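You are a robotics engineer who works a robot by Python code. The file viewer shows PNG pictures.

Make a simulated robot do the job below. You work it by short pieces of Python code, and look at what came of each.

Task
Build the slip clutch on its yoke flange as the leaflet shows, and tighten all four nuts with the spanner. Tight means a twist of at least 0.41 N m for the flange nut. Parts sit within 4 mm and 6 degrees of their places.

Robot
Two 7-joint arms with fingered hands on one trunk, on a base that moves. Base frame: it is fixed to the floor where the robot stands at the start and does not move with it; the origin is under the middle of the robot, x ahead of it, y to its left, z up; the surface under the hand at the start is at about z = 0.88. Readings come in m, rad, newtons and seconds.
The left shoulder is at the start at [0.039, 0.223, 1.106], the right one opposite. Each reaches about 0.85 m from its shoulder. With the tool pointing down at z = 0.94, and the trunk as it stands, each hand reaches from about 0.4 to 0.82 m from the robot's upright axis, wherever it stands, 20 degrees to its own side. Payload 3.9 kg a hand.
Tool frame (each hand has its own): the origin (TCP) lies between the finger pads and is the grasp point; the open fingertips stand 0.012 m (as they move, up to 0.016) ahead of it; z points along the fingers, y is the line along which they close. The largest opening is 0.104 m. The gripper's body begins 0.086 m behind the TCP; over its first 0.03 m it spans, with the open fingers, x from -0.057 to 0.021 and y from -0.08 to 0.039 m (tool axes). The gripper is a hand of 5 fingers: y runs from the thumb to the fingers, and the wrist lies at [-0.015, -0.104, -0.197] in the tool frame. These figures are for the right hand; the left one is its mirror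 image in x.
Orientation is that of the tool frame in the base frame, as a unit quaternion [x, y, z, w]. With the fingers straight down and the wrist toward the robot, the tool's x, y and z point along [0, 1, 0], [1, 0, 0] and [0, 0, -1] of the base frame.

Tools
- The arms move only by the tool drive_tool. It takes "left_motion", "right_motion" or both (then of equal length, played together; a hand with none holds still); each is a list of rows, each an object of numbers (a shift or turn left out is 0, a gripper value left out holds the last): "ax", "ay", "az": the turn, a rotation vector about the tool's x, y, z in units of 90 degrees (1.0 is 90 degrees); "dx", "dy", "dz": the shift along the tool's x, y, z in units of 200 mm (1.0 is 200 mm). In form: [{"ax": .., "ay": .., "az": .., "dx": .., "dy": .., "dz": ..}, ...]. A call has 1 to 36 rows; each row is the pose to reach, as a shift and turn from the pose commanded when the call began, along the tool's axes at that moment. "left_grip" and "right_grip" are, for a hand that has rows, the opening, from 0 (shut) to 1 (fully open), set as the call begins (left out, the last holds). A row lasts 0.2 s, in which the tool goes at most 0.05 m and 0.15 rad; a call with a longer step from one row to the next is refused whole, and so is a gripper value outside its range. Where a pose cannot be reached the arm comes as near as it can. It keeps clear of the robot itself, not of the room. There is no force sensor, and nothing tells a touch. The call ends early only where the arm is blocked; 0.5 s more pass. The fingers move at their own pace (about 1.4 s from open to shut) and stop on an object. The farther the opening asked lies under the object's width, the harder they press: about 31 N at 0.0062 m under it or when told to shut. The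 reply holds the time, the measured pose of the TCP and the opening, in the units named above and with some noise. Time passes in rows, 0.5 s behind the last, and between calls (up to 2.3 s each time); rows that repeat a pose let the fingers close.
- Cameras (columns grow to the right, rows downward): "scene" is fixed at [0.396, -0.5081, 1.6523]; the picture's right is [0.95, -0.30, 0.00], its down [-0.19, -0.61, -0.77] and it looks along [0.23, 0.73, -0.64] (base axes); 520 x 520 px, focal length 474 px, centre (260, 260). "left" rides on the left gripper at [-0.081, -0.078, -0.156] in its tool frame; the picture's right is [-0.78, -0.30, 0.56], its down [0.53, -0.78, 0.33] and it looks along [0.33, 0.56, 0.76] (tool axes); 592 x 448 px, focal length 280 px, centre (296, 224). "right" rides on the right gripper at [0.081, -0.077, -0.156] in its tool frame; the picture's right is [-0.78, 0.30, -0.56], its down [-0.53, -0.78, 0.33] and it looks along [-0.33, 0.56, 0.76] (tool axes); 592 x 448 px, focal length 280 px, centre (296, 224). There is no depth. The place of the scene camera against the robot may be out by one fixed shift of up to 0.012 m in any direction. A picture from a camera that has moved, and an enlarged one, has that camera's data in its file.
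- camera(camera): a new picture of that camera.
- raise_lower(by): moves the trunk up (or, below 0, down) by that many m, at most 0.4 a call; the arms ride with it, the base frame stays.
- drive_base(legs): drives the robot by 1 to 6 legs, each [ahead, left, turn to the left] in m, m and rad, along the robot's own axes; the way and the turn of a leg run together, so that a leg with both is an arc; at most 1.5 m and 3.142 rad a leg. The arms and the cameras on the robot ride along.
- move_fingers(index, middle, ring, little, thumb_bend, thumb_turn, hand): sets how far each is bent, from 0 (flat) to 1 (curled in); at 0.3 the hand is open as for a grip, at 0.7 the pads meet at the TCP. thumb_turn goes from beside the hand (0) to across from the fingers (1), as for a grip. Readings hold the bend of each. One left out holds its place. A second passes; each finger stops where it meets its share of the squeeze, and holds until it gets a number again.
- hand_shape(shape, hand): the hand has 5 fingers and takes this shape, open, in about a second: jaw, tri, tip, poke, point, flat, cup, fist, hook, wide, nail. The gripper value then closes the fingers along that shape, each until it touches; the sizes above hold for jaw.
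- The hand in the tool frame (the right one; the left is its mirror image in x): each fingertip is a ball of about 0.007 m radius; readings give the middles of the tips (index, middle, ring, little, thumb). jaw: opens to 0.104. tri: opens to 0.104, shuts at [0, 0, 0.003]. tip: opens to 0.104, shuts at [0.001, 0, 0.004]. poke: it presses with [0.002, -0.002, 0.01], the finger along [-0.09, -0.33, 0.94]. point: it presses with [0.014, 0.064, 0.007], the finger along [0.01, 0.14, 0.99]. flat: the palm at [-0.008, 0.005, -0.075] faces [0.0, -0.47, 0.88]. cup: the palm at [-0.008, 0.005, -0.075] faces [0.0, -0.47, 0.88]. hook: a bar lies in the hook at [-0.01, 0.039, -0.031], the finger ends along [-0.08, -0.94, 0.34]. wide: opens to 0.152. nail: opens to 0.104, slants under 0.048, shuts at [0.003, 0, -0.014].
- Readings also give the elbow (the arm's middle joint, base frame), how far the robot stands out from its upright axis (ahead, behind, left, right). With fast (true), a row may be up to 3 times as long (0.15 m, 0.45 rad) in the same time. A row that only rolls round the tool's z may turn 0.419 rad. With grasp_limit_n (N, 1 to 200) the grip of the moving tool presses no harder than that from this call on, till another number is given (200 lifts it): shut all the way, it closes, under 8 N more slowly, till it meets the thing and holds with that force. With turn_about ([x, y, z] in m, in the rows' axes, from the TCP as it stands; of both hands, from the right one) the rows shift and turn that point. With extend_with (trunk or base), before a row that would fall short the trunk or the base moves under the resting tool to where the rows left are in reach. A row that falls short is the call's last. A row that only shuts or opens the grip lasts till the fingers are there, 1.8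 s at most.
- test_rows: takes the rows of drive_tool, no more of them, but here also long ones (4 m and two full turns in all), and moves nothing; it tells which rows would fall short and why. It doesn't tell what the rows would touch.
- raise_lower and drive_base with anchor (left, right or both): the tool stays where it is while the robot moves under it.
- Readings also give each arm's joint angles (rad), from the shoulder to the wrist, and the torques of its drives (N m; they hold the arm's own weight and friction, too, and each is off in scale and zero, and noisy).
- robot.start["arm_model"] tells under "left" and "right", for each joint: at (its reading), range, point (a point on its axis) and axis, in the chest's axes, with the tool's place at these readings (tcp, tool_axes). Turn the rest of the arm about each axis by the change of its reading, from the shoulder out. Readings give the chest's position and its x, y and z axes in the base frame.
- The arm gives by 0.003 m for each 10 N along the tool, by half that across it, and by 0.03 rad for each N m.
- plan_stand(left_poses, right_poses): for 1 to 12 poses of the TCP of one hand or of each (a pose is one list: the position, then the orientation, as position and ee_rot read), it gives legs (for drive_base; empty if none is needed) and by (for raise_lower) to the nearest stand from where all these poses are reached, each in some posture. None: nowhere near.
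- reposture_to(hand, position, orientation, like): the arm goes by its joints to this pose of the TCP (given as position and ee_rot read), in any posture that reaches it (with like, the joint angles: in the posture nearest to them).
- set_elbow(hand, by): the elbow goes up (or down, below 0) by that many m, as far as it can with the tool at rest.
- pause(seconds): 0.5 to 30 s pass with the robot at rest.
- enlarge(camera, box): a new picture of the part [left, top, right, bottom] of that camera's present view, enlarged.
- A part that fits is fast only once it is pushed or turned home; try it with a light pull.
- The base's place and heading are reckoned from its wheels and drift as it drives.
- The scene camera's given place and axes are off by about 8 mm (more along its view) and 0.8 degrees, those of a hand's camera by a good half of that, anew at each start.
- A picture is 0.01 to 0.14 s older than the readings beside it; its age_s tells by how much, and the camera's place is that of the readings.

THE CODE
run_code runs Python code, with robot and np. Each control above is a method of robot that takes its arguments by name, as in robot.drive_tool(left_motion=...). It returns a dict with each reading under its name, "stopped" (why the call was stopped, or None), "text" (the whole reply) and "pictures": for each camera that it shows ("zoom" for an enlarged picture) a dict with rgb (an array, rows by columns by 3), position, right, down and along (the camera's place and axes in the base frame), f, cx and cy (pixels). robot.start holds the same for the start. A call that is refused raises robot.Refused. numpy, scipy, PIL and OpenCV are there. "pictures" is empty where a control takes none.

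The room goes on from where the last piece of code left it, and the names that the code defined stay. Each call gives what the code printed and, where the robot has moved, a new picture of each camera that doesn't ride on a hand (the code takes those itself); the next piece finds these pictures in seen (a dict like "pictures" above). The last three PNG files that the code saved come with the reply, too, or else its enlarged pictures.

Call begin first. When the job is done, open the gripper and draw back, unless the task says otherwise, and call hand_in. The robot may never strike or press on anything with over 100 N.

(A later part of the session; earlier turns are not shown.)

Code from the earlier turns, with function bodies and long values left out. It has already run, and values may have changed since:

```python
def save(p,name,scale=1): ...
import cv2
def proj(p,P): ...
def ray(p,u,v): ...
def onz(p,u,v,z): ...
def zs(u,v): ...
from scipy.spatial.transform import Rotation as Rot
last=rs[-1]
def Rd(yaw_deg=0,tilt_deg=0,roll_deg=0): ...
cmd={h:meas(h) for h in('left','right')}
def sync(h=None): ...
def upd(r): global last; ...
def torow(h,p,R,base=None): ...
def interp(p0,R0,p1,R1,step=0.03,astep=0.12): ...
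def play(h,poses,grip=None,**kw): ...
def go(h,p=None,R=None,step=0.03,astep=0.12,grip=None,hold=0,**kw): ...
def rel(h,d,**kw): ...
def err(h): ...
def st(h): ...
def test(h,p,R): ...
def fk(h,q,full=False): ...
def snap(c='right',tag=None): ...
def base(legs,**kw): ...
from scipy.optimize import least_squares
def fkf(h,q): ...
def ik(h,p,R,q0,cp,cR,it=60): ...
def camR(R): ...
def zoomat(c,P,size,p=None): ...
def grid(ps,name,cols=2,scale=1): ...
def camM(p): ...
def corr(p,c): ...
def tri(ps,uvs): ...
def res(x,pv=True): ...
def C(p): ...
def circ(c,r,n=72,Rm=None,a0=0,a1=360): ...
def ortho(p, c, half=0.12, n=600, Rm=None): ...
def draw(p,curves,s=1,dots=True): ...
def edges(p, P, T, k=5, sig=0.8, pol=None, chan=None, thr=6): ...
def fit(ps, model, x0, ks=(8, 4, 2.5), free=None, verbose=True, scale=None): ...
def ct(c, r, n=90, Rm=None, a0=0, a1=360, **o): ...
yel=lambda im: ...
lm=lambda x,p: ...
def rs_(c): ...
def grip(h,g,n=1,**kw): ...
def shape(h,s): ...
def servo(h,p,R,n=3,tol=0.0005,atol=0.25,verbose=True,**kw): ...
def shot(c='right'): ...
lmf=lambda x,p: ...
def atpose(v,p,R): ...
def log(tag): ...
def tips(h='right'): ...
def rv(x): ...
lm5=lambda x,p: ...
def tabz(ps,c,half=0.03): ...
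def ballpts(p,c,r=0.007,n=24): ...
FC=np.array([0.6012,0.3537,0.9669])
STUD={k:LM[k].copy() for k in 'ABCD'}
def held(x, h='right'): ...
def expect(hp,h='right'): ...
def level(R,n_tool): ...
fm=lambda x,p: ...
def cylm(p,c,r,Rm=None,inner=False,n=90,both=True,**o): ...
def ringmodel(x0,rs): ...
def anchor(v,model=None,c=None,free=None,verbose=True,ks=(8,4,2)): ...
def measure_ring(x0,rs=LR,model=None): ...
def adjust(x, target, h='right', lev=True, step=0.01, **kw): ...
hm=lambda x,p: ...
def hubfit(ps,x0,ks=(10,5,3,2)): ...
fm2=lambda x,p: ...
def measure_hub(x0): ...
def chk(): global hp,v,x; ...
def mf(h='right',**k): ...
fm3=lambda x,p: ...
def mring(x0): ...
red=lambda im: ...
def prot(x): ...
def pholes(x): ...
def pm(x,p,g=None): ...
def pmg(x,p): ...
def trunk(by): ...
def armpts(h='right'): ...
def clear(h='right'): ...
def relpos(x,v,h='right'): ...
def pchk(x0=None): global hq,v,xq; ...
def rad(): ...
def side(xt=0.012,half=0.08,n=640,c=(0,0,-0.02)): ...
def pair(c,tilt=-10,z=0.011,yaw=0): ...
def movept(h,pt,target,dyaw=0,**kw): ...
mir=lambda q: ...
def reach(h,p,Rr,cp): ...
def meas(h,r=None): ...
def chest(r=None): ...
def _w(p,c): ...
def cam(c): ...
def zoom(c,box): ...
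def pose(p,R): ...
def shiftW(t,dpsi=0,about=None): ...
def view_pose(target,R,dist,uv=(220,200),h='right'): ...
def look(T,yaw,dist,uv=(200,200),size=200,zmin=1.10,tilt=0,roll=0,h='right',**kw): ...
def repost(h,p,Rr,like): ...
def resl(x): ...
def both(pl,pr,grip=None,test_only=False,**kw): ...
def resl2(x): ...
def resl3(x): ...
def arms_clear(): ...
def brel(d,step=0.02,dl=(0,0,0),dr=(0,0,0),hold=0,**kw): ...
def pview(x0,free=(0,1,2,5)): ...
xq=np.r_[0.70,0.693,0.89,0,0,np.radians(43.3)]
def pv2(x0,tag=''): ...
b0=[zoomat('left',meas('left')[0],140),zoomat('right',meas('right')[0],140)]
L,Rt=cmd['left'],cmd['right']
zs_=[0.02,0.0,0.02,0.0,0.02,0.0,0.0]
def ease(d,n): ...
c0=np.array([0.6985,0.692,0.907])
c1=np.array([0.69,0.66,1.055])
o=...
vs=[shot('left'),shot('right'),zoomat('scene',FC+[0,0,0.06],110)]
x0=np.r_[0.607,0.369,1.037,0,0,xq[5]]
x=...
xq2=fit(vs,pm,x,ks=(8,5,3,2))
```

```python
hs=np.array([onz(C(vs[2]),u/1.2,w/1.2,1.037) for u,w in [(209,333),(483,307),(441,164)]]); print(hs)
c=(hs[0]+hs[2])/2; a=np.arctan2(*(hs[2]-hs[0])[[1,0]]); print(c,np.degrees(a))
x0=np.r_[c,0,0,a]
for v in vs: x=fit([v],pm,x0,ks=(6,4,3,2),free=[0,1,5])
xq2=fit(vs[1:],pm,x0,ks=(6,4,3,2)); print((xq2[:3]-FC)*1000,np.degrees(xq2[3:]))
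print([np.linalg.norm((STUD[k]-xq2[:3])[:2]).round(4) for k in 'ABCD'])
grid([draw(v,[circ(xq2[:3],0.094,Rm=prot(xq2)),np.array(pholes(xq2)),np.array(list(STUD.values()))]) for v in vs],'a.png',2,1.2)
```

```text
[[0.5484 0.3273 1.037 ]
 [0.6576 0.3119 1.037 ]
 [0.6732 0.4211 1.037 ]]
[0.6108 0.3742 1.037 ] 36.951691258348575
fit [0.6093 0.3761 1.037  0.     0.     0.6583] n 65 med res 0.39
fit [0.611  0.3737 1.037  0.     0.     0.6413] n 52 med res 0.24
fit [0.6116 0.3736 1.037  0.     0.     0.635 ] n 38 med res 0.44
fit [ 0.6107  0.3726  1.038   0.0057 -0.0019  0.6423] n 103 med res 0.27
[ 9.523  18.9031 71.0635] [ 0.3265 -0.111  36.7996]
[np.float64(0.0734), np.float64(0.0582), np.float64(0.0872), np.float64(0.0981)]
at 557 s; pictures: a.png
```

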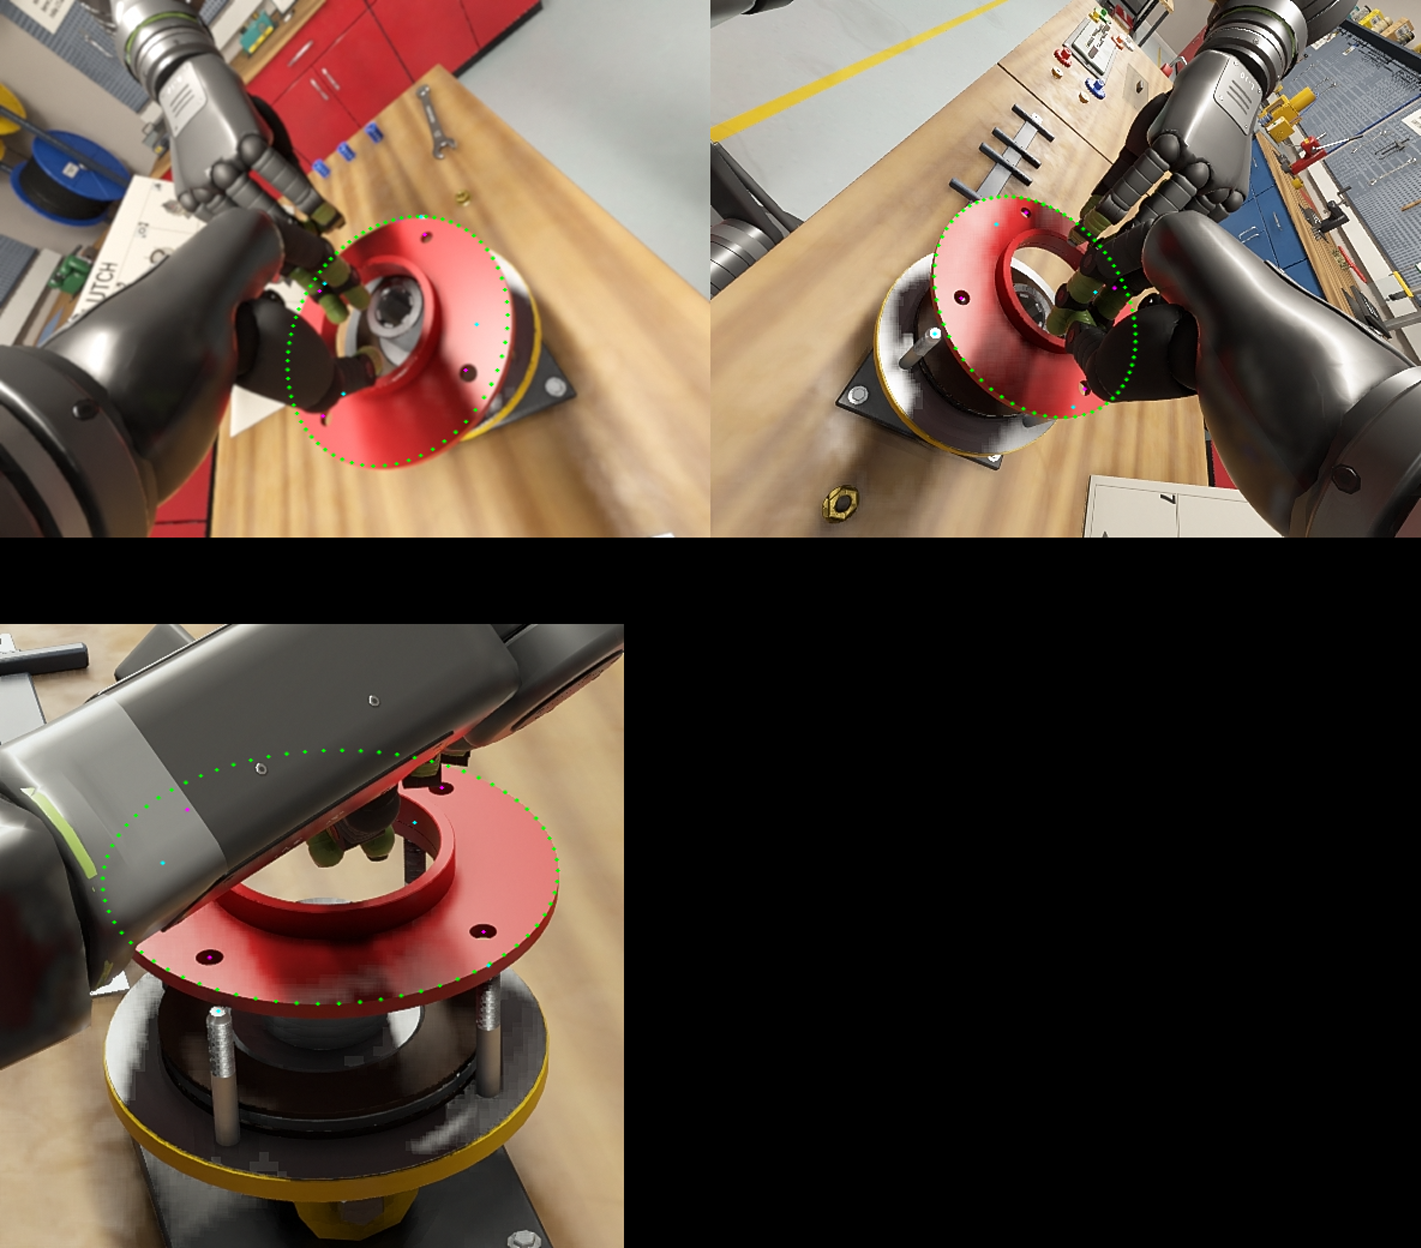

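```python
def plane_view(h,c,axis_up,axis_left,half=0.07,n=560,size=260):
    z=zoomat(h,c,size); Rm=np.array([axis_up,axis_left,np.cross(axis_up,axis_left)],float).T
    return ortho(z,c,half,n,Rm),z
mid=(meas('left')[0]+meas('right')[0])/2
a,za=plane_view('right',mid+[-0.016,0,0.03],[0,0,1],[0,1,0]); b,zb=plane_view('left',mid+[-0.016,0,0.03],[0,0,1],[0,1,0])
print(meas('left')[0],meas('right')[0])
grid([a,b,za,zb],'a.png',2,1.1)
```

```text
[0.6015 0.4057 1.0885] [0.6026 0.3049 1.0891]
at 561 s; pictures: a.png
```

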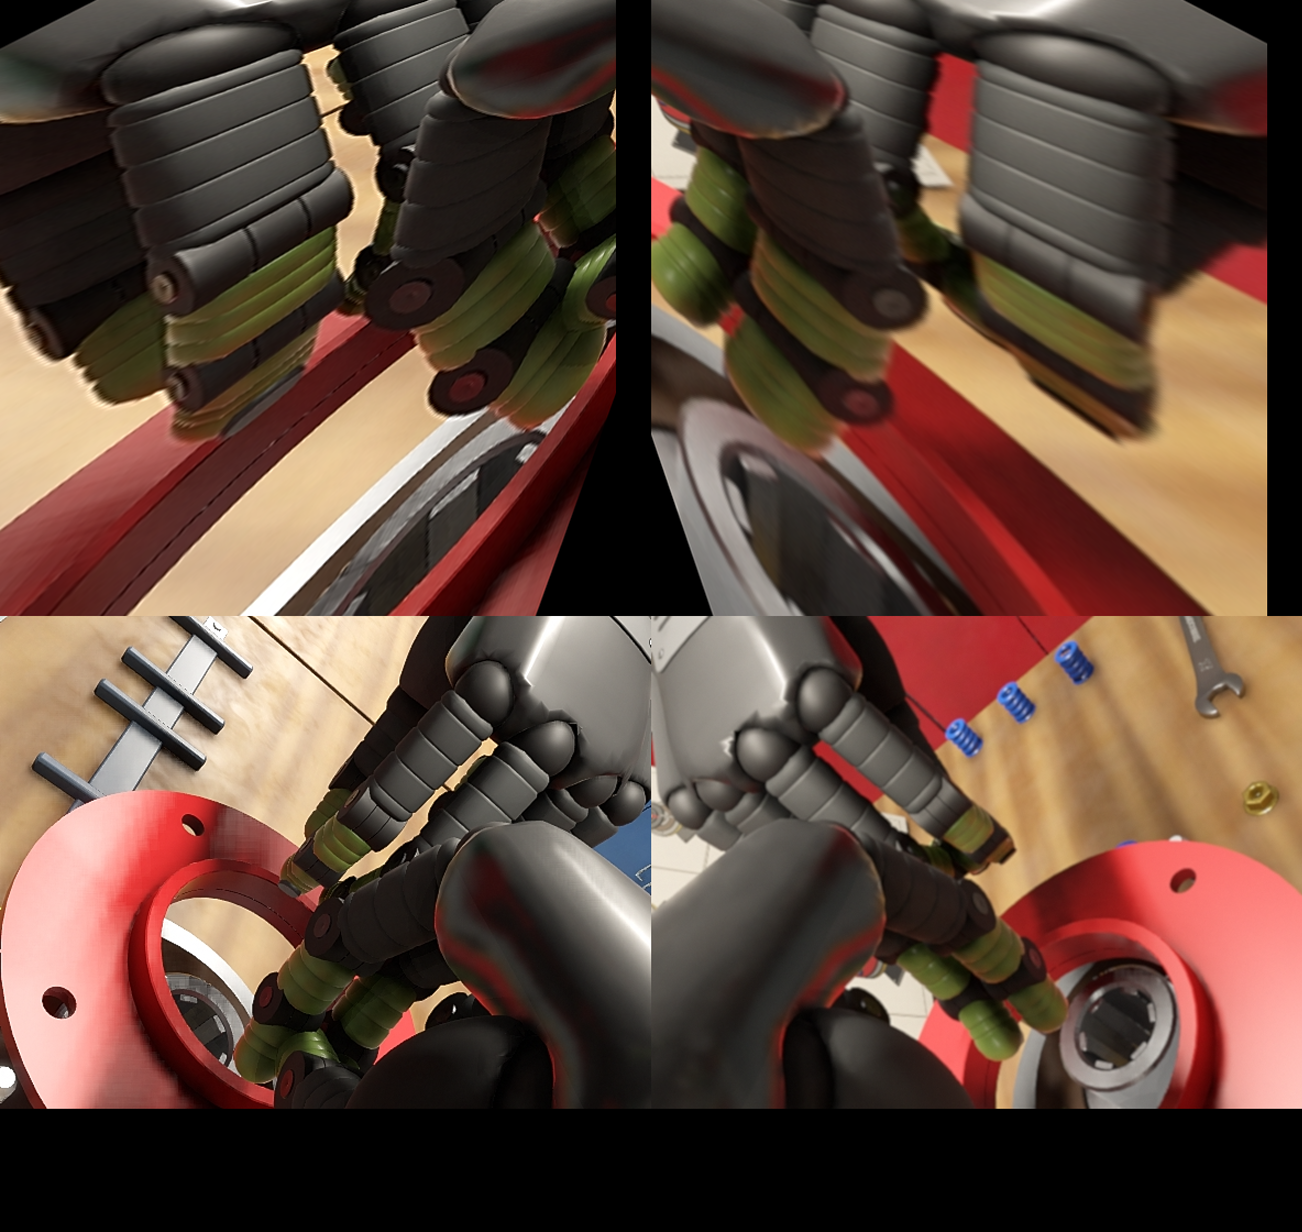

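```python
PC=np.array([0.611,0.3735,1.0372]); xq=np.r_[PC,0,0,np.radians(36.8)]
def bgo(pp,step=0.01,astep=0.04,off={'left':0,'right':0},**kw):
    a=interp(*cmd['left'],pp['left'][0]+off['left'],pp['left'][1],step,astep); b=interp(*cmd['right'],pp['right'][0]+off['right'],pp['right'][1],step,astep); n=max(len(a),len(b))
    def res(h):
        p0,R0=cmd[h]; p1=pp[h][0]+off[h]; rv_=Rot.from_matrix(R0.T@pp[h][1]).as_rotvec()
        return [(p0+(p1-p0)*i/n,R0@Rot.from_rotvec(rv_*i/n).as_matrix()) for i in range(1,n+1)]
    return both(res('left'),res('right'),**kw)
pp=pair(PC,tilt=-4,z=0.035,yaw=-5); bgo(pp,grip=0.19)
o=pview(xq,free=(0,1,2))
Rz=Rot.from_euler('z',-5,degrees=True).as_matrix()
wl=Rz@np.array([0,-0.0485,-0.0095]); wr=Rz@np.array([0,0.0485,-0.0095])
brel([0,0,0],dl=o['left_d']-wl+[0,0,0.008],dr=o['right_d']-wr+[0,0,0.008],step=0.006)
o=pview(xq,free=(0,1,2)); print(wl,wr); print(meas('left')[0]-PC,meas('right')[0]-PC)
grid([zoomat('left',meas('left')[0],140),zoomat('right',meas('right')[0],140)],'b.png',2,1.2)
```

```text
left plate [0.6101 0.3758 1.038 ] [ 0.   0.  36.8] plate-tcp [ -5.  -45.  -32.3] w 0.0188 err [ 0.4 -0.3 -0.8]
right plate [0.6108 0.3733 1.0388] [ 0.   0.  36.8] plate-tcp [  4.3  48.6 -36.1] w 0.0115 err [ 0.1 -0.3  3. ]
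left plate [0.6094 0.3754 1.0353] [ 0.   0.  36.8] plate-tcp [ -6.2 -49.3 -20.2] w 0.0188 err [ 1.3  0.2 -0.2]
right plate [0.6086 0.3703 1.0396] [ 0.   0.  36.8] plate-tcp [  2.   44.9 -18.4] w 0.0115 err [-0.2  1.4  4.5]
[-0.0042 -0.0483 -0.0095] [ 0.0042  0.0483 -0.0095]
[0.0048 0.052  0.02  ] [-0.0044 -0.0467  0.0209]
at 569 s; pictures: scene, a.png, b.png
```

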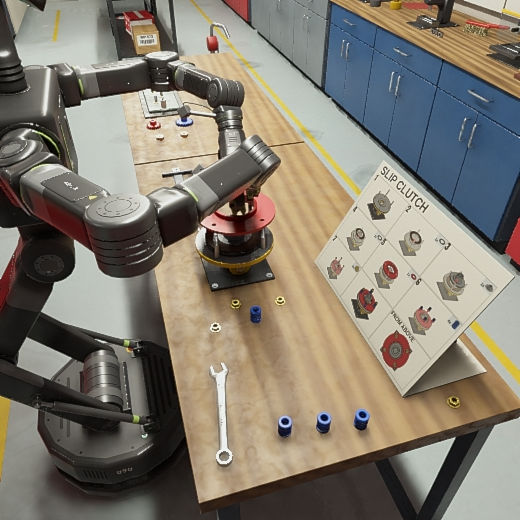

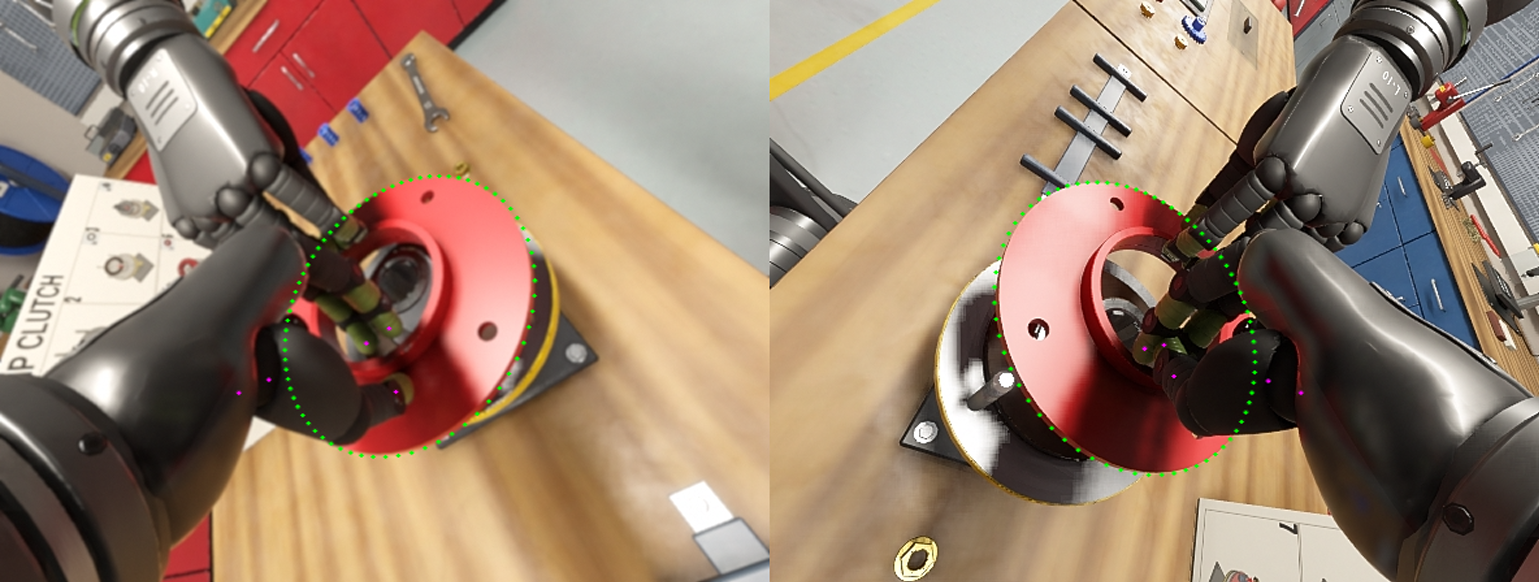

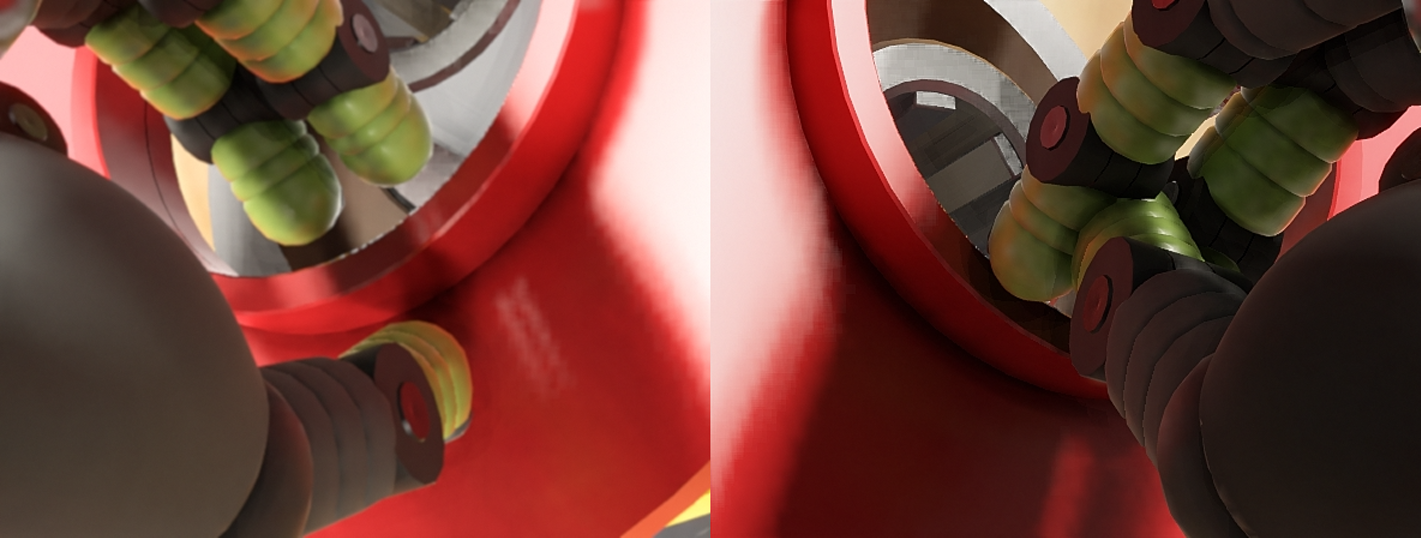

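```python
rel('right',[0,-0.02,0.03],step=0.012); grip('right',0.6,n=3); print(np.array(last['right_fingertips']),last['right_bend'])
grip('right',0.19,n=2); print(np.array(last['right_fingertips']),last['right_bend'])
grid([zoomat('right',meas('right')[0],160)],'b.png',1,1.2)
```

```text
[[ 0.009   0.0387  0.0046]
 [-0.0086  0.038   0.0045]
 [-0.0248 -0.0075 -0.0557]
 [-0.0375 -0.0077 -0.0621]
 [ 0.0001 -0.0396  0.0032]] [0.46, 0.46, 0.95, 0.96, 0.47, 0.99]
[[ 0.0092  0.0176  0.0035]
 [-0.009   0.0161  0.0033]
 [-0.0248 -0.0075 -0.0557]
 [-0.0375 -0.0077 -0.0621]
 [ 0.0001 -0.0181  0.0023]] [0.62, 0.63, 0.95, 0.96, 0.62, 1.0]
at 575 s; pictures: scene, b.png
```

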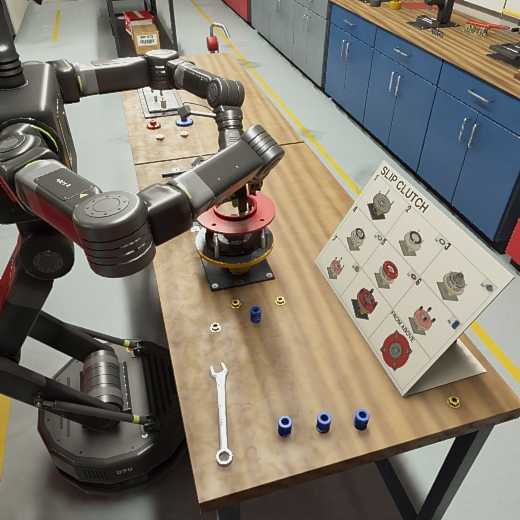

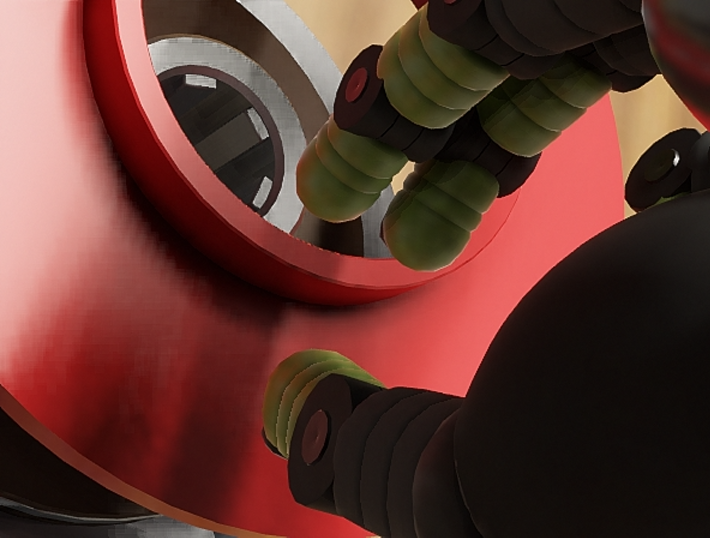

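```python
rel('right',[-0.001,0.0185,-0.025],step=0.012)
brel([0,0,0],dl=[-0.001,0,-0.005],dr=[0,0,-0.010],step=0.004)
o=pview(xq,free=(0,1,2)); print(meas('left')[0]-PC,meas('right')[0]-PC)
dl=np.array([0,0,-0.005]); dr=np.array([0,0,-0.005])
dl[2]=np.clip(o['left_d'][2]-wl[2],-0.007,-0.003); dr[2]=np.clip((o['right_d'][2]-(meas('right')[0]-PC)[2])/2-wr[2],-0.007,-0.003)
brel([0,0,0],dl=dl,dr=dr,step=0.003)
o=pview(xq,free=(0,1,2)); print(meas('left')[0]-PC,meas('right')[0]-PC)
b0=[zoomat('left',meas('left')[0],140),zoomat('right',meas('right')[0],140)]
brel([0,0,0],grip=0,grasp_limit_n=22); brel([0,0,0],hold=4)
o=pview(xq,free=(0,1,2)); print(meas('left')[0]-PC,meas('right')[0]-PC)
for h in('left','right'): print(h,np.array(last[h+'_fingertips'])[[0,1,4]].ravel())
grid(b0+[zoomat('left',meas('left')[0],140),zoomat('right',meas('right')[0],140)],'b.png',2,1.1)
```

```text
left plate [0.6091 0.3752 1.0359] [ 0.   0.  36.8] plate-tcp [ -4.6 -49.5 -13.7] w 0.0194 err [-0.3  0.8 -2.7]
right plate [0.6099 0.3691 1.0404] [ 0.   0.  36.8] plate-tcp [  5.2  44.9 -10.1] w 0.0199 err [-1.1  1.   2. ]
[0.0022 0.0526 0.0125] [-0.0063 -0.0486  0.0134]
left plate [0.6092 0.3767 1.0361] [ 0.   0.  36.8] plate-tcp [ -3.5 -48.  -12.3] w 0.0195 err [-1.1 -0.6  1. ]
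right plate [0.6103 0.3689 1.0417] [ 0.   0.  36.8] plate-tcp [ 4.7 44.7 -8.3] w 0.0198 err [-0.2  1.1  4.1]
[0.0014 0.0512 0.012 ] [-0.0054 -0.0485  0.0125]
left plate [0.6089 0.3756 1.037 ] [ 0.   0.  36.8] plate-tcp [ -4.1 -48.6 -11. ] w 0.0011 err [-0.2  0.   0.5]
right plate [0.6082 0.3701 1.04  ] [ 0.   0.  36.8] plate-tcp [ 4.3 46.3 -9.3] w 0.0032 err [-2.1  0.5  3.4]
[0.0023 0.0518 0.0115] [-0.0073 -0.0491  0.0118]
left [-0.0085  0.0106  0.0039  0.006   0.0086  0.0034 -0.0012 -0.0048  0.0016]
right [ 0.0083  0.0088  0.0033 -0.012   0.01    0.0036 -0.0002 -0.0073  0.0019]
at 580 s; pictures: scene, a.png, b.png
```

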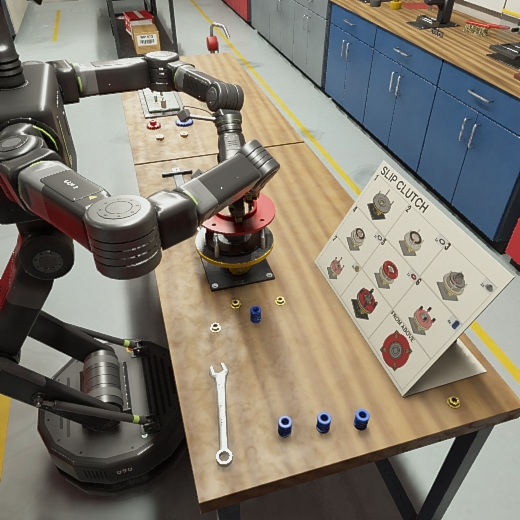

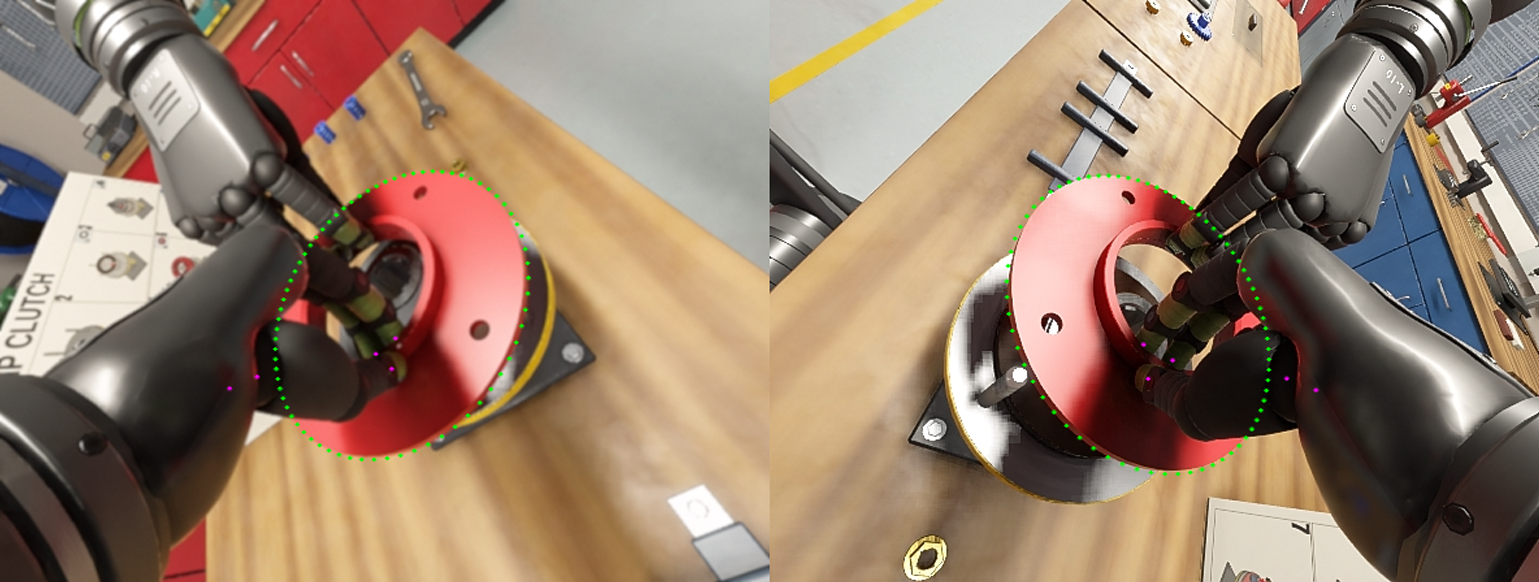

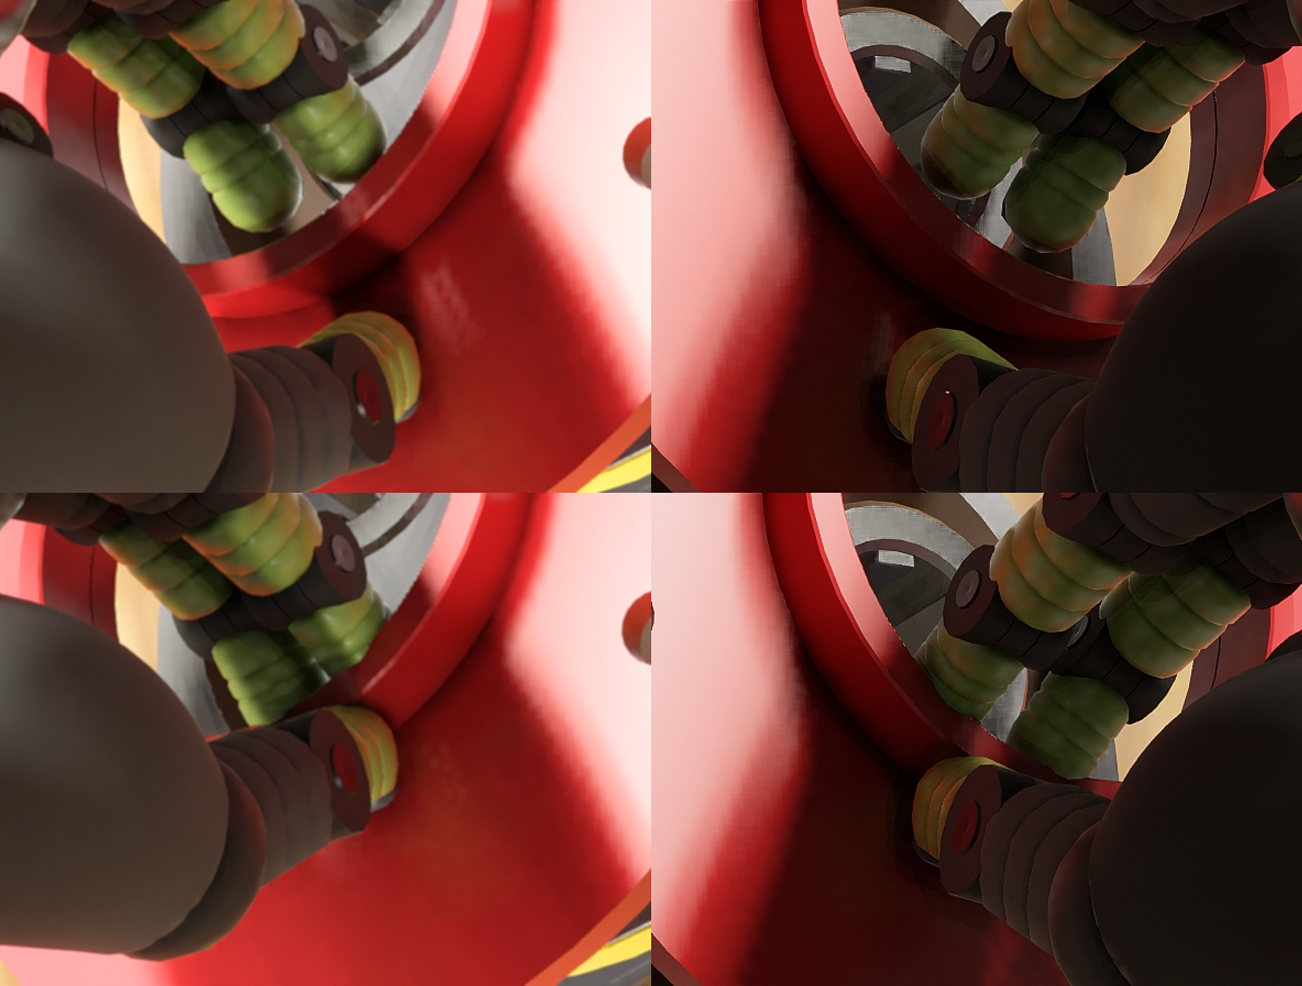

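```python
def bmove(c_from,c_to,dyaw=0,n=8,hold=1,**kw):
    s=(1-np.cos(np.pi*np.arange(1,n+1)/n))/2; s=list(s)+[1]*hold; out={}
    for h in('left','right'):
        p0,R0=cmd[h]; out[h]=[]
        for k in s:
            D=Rot.from_euler('z',dyaw*k,degrees=True).as_matrix(); out[h].append((c_from+(c_to-c_from)*k+D@(p0-c_from),D@R0))
    return both(out['left'],out['right'],**kw)
def pmeas(x0,free=(0,1,2,3,4,5),ks=(6,4,3,2)):
    vr=anchor(zoomat('right',FC+[0,0,0.05],300),lambda x,p:[ct(x[:3],0.0934,chan=yel,pol=1)],ks=(5,3,2)); s=zoomat('scene',FC+[0,0,0.06],100)
    xs=fit([s],pm,x0,ks=ks,free=[0,1,5],verbose=False); print('scene only',((xs[:3]-FC)*1000).round(1),np.degrees(xs[5]).round(2))
    x=fit([vr,s],pm,xs,ks=ks,free=free,verbose=False); print('both',((x[:3]-FC)*1000).round(1),np.degrees(x[3:]).round(2))
    for h in('left','right'): print(h,((meas(h)[0]-FC)*1000).round(1),err(h)[0].round(1),last[h+'_width'])
    grid([draw(v,[circ(x[:3],0.094,Rm=prot(x)),np.array(pholes(x)),np.array(list(STUD.values()))]) for v in (vr,s)],'a.png',2,1.3)
    return x
brel([0,0,0.0055],step=0.002)
tgt=np.r_[FC[:2]+[0.002,0.005],PC[2]]
bmove(PC,tgt,7.2,n=14)
x=pmeas(np.r_[tgt,0,0,np.radians(44)],ks=(12,8,5,3,2))
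grid([zoomat('left',meas('left')[0],140),zoomat('right',meas('right')[0],140)],'b.png',2,1.1)
```

```text
anchor right [0.6 0.3 0.5]
scene only [ 3.  -1.9 70.3] 44.97
both [ 2.6  1.1 72.1] [ 2.83  1.3  44.62]
left [-1.2 55.9 83.3] [ 0.8 -0.8 -3.5] 0.001
right [  1.7 -45.3  83.8] [-1.4 -0.4 -0.4] 0.0023
at 585 s; pictures: scene, a.png, b.png
```

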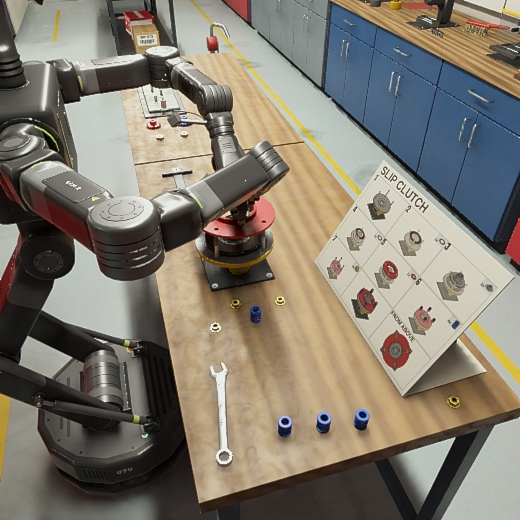

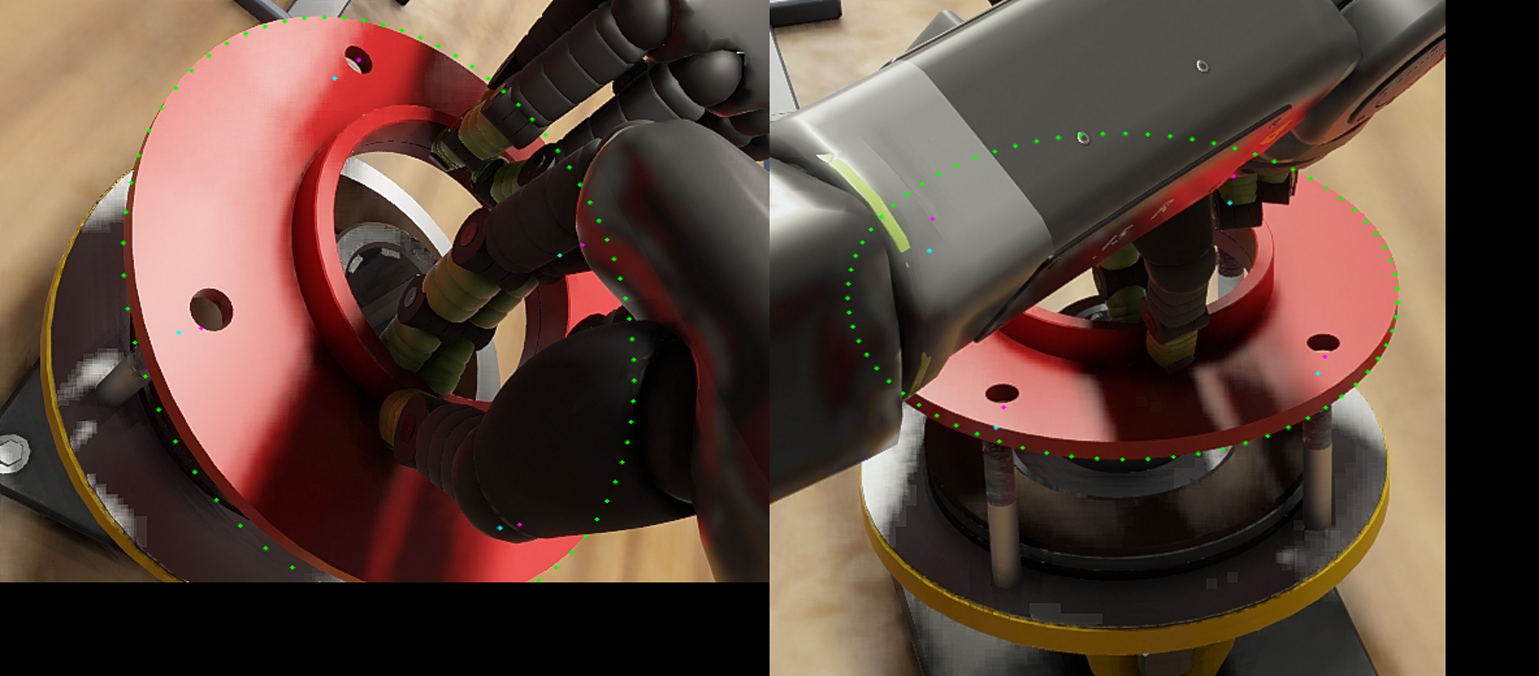

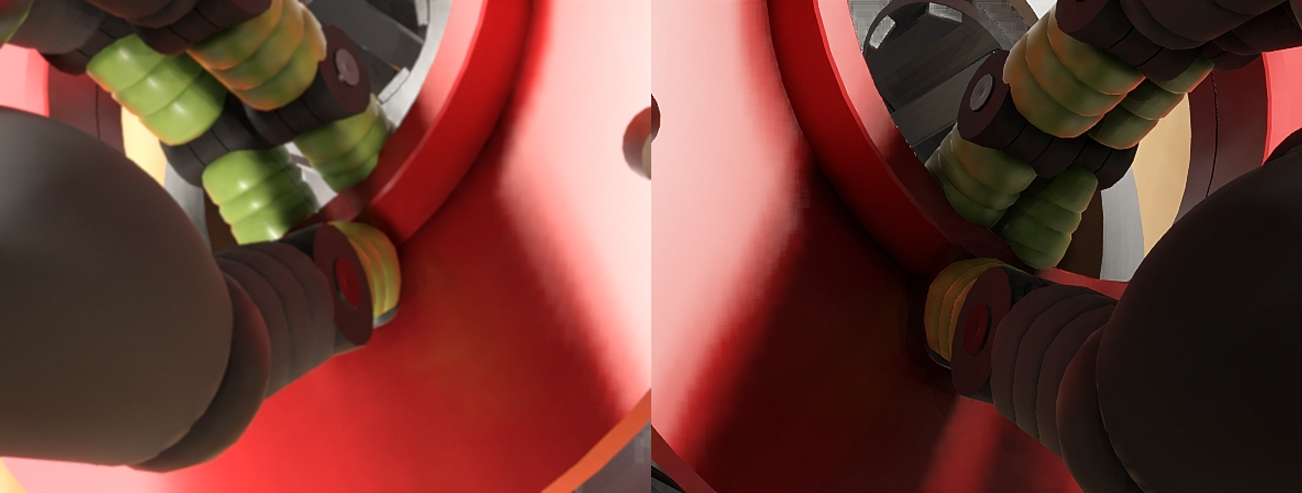

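```python
def holeblob(v,P,win=0.016):
    o=ortho(v,P,win,96).astype(float); rr=(o[...,0]-o[...,1]); 
    ref=np.percentile(rr,70); m=(rr<0.55*ref).astype(np.uint8)
    n,lab,stt,cen=cv2.connectedComponentsWithStats(m); px=2*win/96; A=np.pi*(0.0054/px)**2; best=None
    for i in range(1,n):
        x,y,w,h,a=stt[i]
        if 0.6*A<a<1.45*A and x>0 and y>0 and x+w<96 and y+h<96 and 0.75<w/h<1.33:
            best=np.array(P)+[-(cen[i][1]+0.5-48)*px,-(cen[i][0]+0.5-48)*px,0]
    return None if best is None else proj(C(v),best)[0]
def pmeas(x0,left=True):
    rim=lambda x,p:[ct(x[:3],0.0934,chan=yel,pol=1)]
    vs=[anchor(zoomat('right',FC+[0,0,0.05],300),rim,ks=(5,3,2)),C(zoomat('scene',FC+[0,0,0.06],100))]
    ob=[(i,k,holeblob(v,P)) for i,v in enumerate(vs) for k,P in enumerate(pholes(x0))]; ob=[o for o in ob if o[2] is not None]
    f=lambda x: np.r_[np.concatenate([(proj(vs[i],pholes(x)[k])[0]-uv)/0.8 for i,k,uv in ob]),x[3:5]/0.02]
    s=least_squares(f,x0,x_scale=0.001); x=s.x
    print([(i,k) for i,k,_ in ob],s.fun.round(1)); print('plate',((x[:3]-FC)*1000).round(1),np.degrees(x[3:]).round(2))
    for P,k in zip(pholes(x),'BADC'): print(k,((P-STUD[k])*1000).round(1),end=' ')
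    print()
    for h in('left','right'): print(h,((meas(h)[0]-FC)*1000).round(1),err(h)[0].round(1),last[h+'_width'])
    grid([draw(v,[circ(x[:3],0.094,Rm=prot(x)),np.array(pholes(x)),np.array(list(STUD.values()))]) for v in vs],'a.png',2,1.3)
    return x
x=pmeas(np.r_[tgt+[0,0,0.001],0,0,np.radians(44)])
```

```text
anchor right [0.6 0.3 0.5]
[(0, 1), (1, 3)] [ 0.  0. -0. -0. -0. -0.]
plate [ -4.4 -26.6  96.2] [-0.   -0.   40.95]
B [ -1.7 -29.5  32.6] A [ -1.4 -23.4  32.6] D [ -7.3 -23.4  32.7] C [ -7.7 -29.4  33.1] 
left [-1.2 55.9 83.3] [ 0.8 -0.8 -3.5] 0.001
right [  1.7 -45.3  83.8] [-1.4 -0.4 -0.4] 0.0023
at 585 s; pictures: a.png
```

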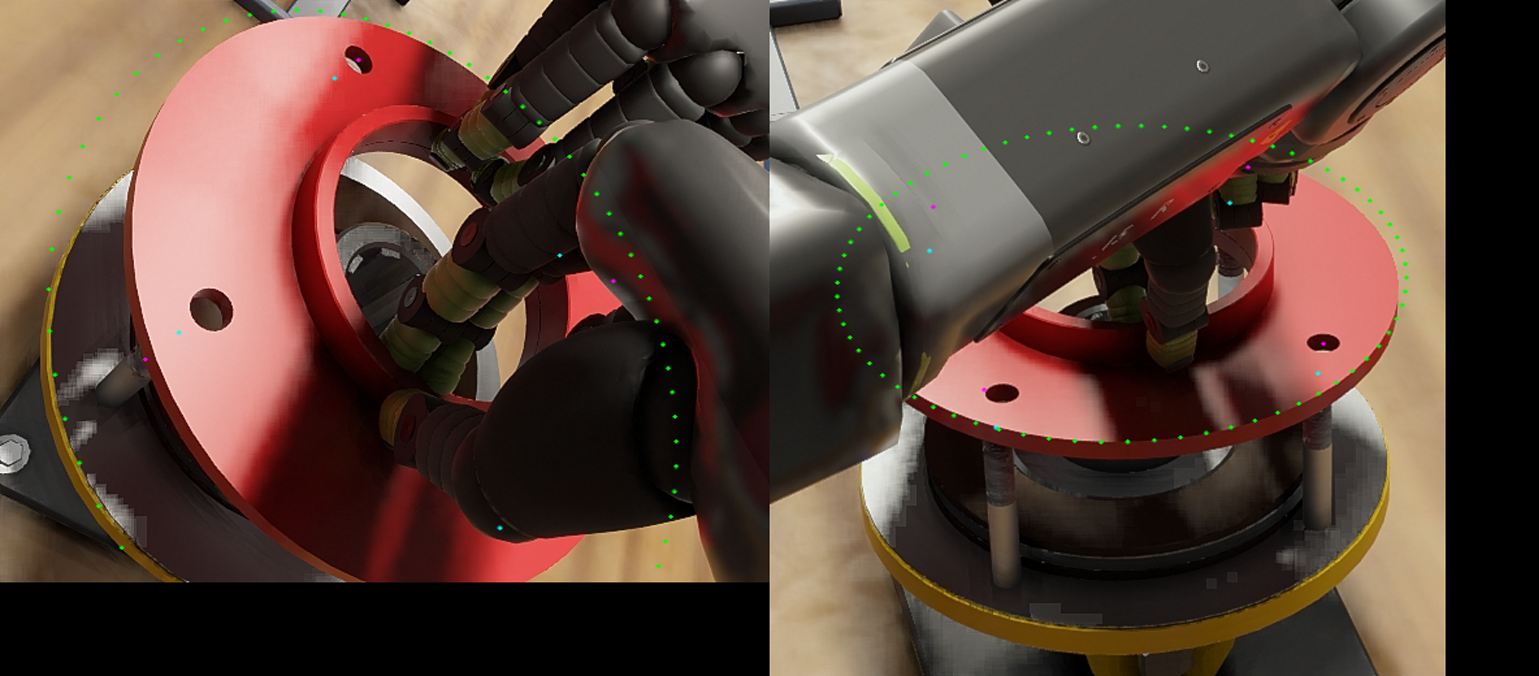

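```python
def holeblob(v,P,win=0.016):
    o=ortho(v,P,win,96).astype(float); px=2*win/96; A=np.pi*(0.0054/px)**2
    for rr,th in ((o[...,0],0.68),(o[...,0]-o[...,1],0.55),(o[...,0],0.8)):
        ref=np.percentile(rr,60); m=(rr<th*ref).astype(np.uint8)
        n,lab,stt,cen=cv2.connectedComponentsWithStats(m)
        for i in range(1,n):
            x,y,w,h,a=stt[i]
            if x>0 and y>0 and x+w<96 and y+h<96 and 0.8<w/h<1.25 and 0.0092<w*px<0.0125:
                return proj(C(v),np.array(P)+[-(y+h/2-48)*px,-(x+w/2-48)*px,0])[0]
    return None
x=pmeas(np.r_[tgt+[0,0,0.001],0,0,np.radians(44)])
```

```text
anchor right [0.6 0.2 0.7]
[(0, 1), (0, 2), (1, 2), (1, 3)] [ 0.4  0.4  1.5  1.5 -1.8  0.4 -1.7 -0.2 -0.1  0.7]
plate [ 3.1  5.3 71.9] [-0.15  0.75 44.24]
B [2.8 5.7 7.4] A [2.8 5.5 8.8] D [3.2 5.3 9.2] C [3.1 5.5 8.2] 
left [-1.2 55.9 83.3] [ 0.8 -0.8 -3.5] 0.001
right [  1.7 -45.3  83.8] [-1.4 -0.4 -0.4] 0.0023
at 585 s; pictures: a.png
```

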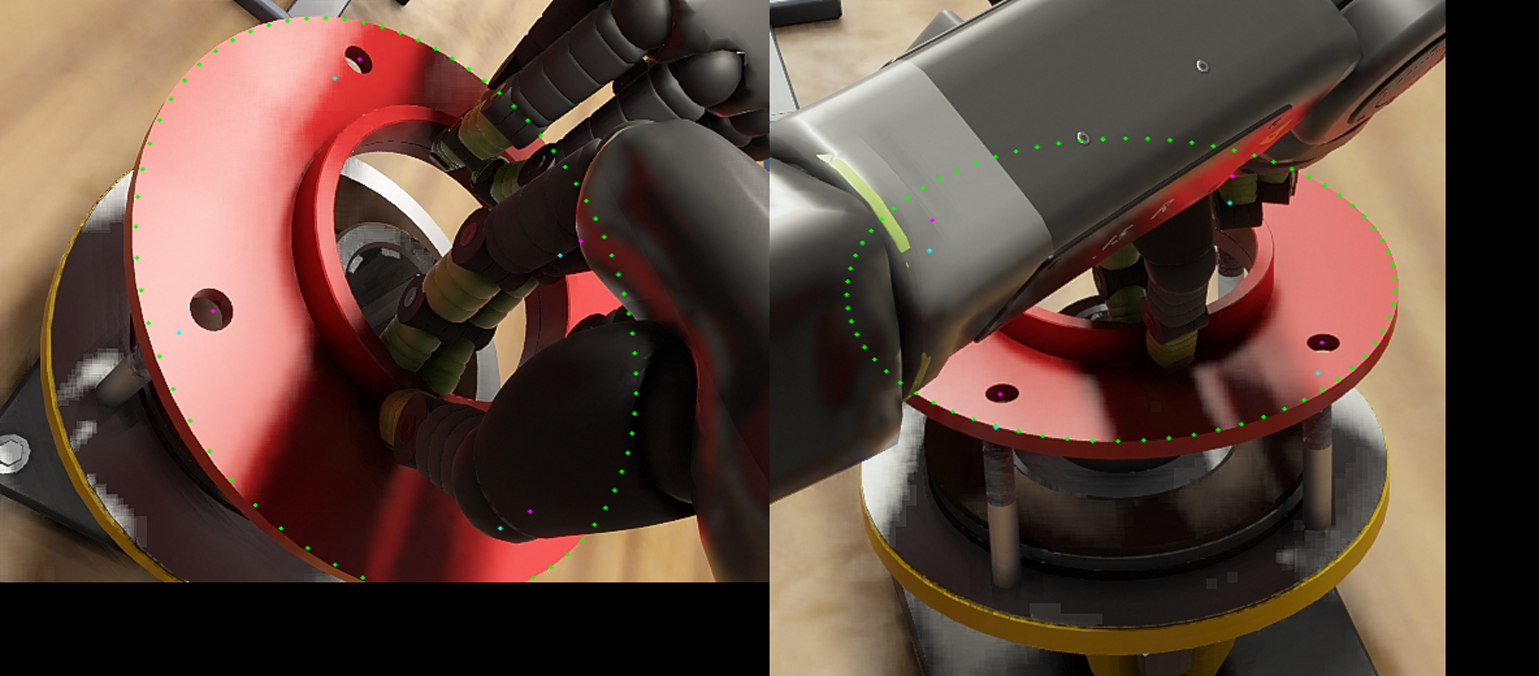

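```python
bmove(x[:3],np.r_[FC[:2],x[2]-0.001],-0.15,n=6)
x=pmeas(np.r_[FC[:2],x[2]-0.001,0,0,np.radians(44)])
d=FC[:2]-x[:2]
if np.linalg.norm(d)<0.003:
    brel(np.r_[d*0.6,-0.001],step=0.002); brel([0,0,-0.008],step=0.002)
    x=pmeas(np.r_[FC[:2],x[2]-0.007,0,0,np.radians(44)])
```

```text
anchor right [-0.2 -0.   1. ]
[(0, 1), (0, 2), (1, 2), (1, 3)] [ 0.2  0.1  0.   0.1  0.   0.2 -0.4 -0.3 -0.2  1.3]
plate [ 0.5  0.8 70.5] [-0.25  1.47 44.  ]
B [0.4 1.  5.1] A [0.5 1.2 8. ] D [0.4 1.  8.6] C [0.2 0.8 6.2] 
left [-3.9 51.1 83.7] [ 1.  -0.3 -2.1] 0.001
right [ -3.  -48.6  84.4] [-2.9  1.6  1.2] 0.0029
  anchor right [ 0.3 -0.8  0.4]
[(0, 1), (0, 2), (1, 2), (1, 3)] [ 0.2  0.2  0.3  0.4 -0.3  0.1 -0.6 -0.1  0.1  0.4]
plate [ 0.1 -0.1 61.1] [ 0.09  0.49 44.11]
B [-0.   0.2 -2.9] A [ 0.   0.2 -2. ] D [ 0.2 -0.  -2.1] C [ 0.  -0.  -2.6] 
left [-4.4 50.6 73.3] [ 0.8 -0.3 -3.5] 0.001
right [ -1.  -49.7  74.9] [-0.6  1.   0.7] 0.0026
at 589 s; pictures: scene, a.png
```

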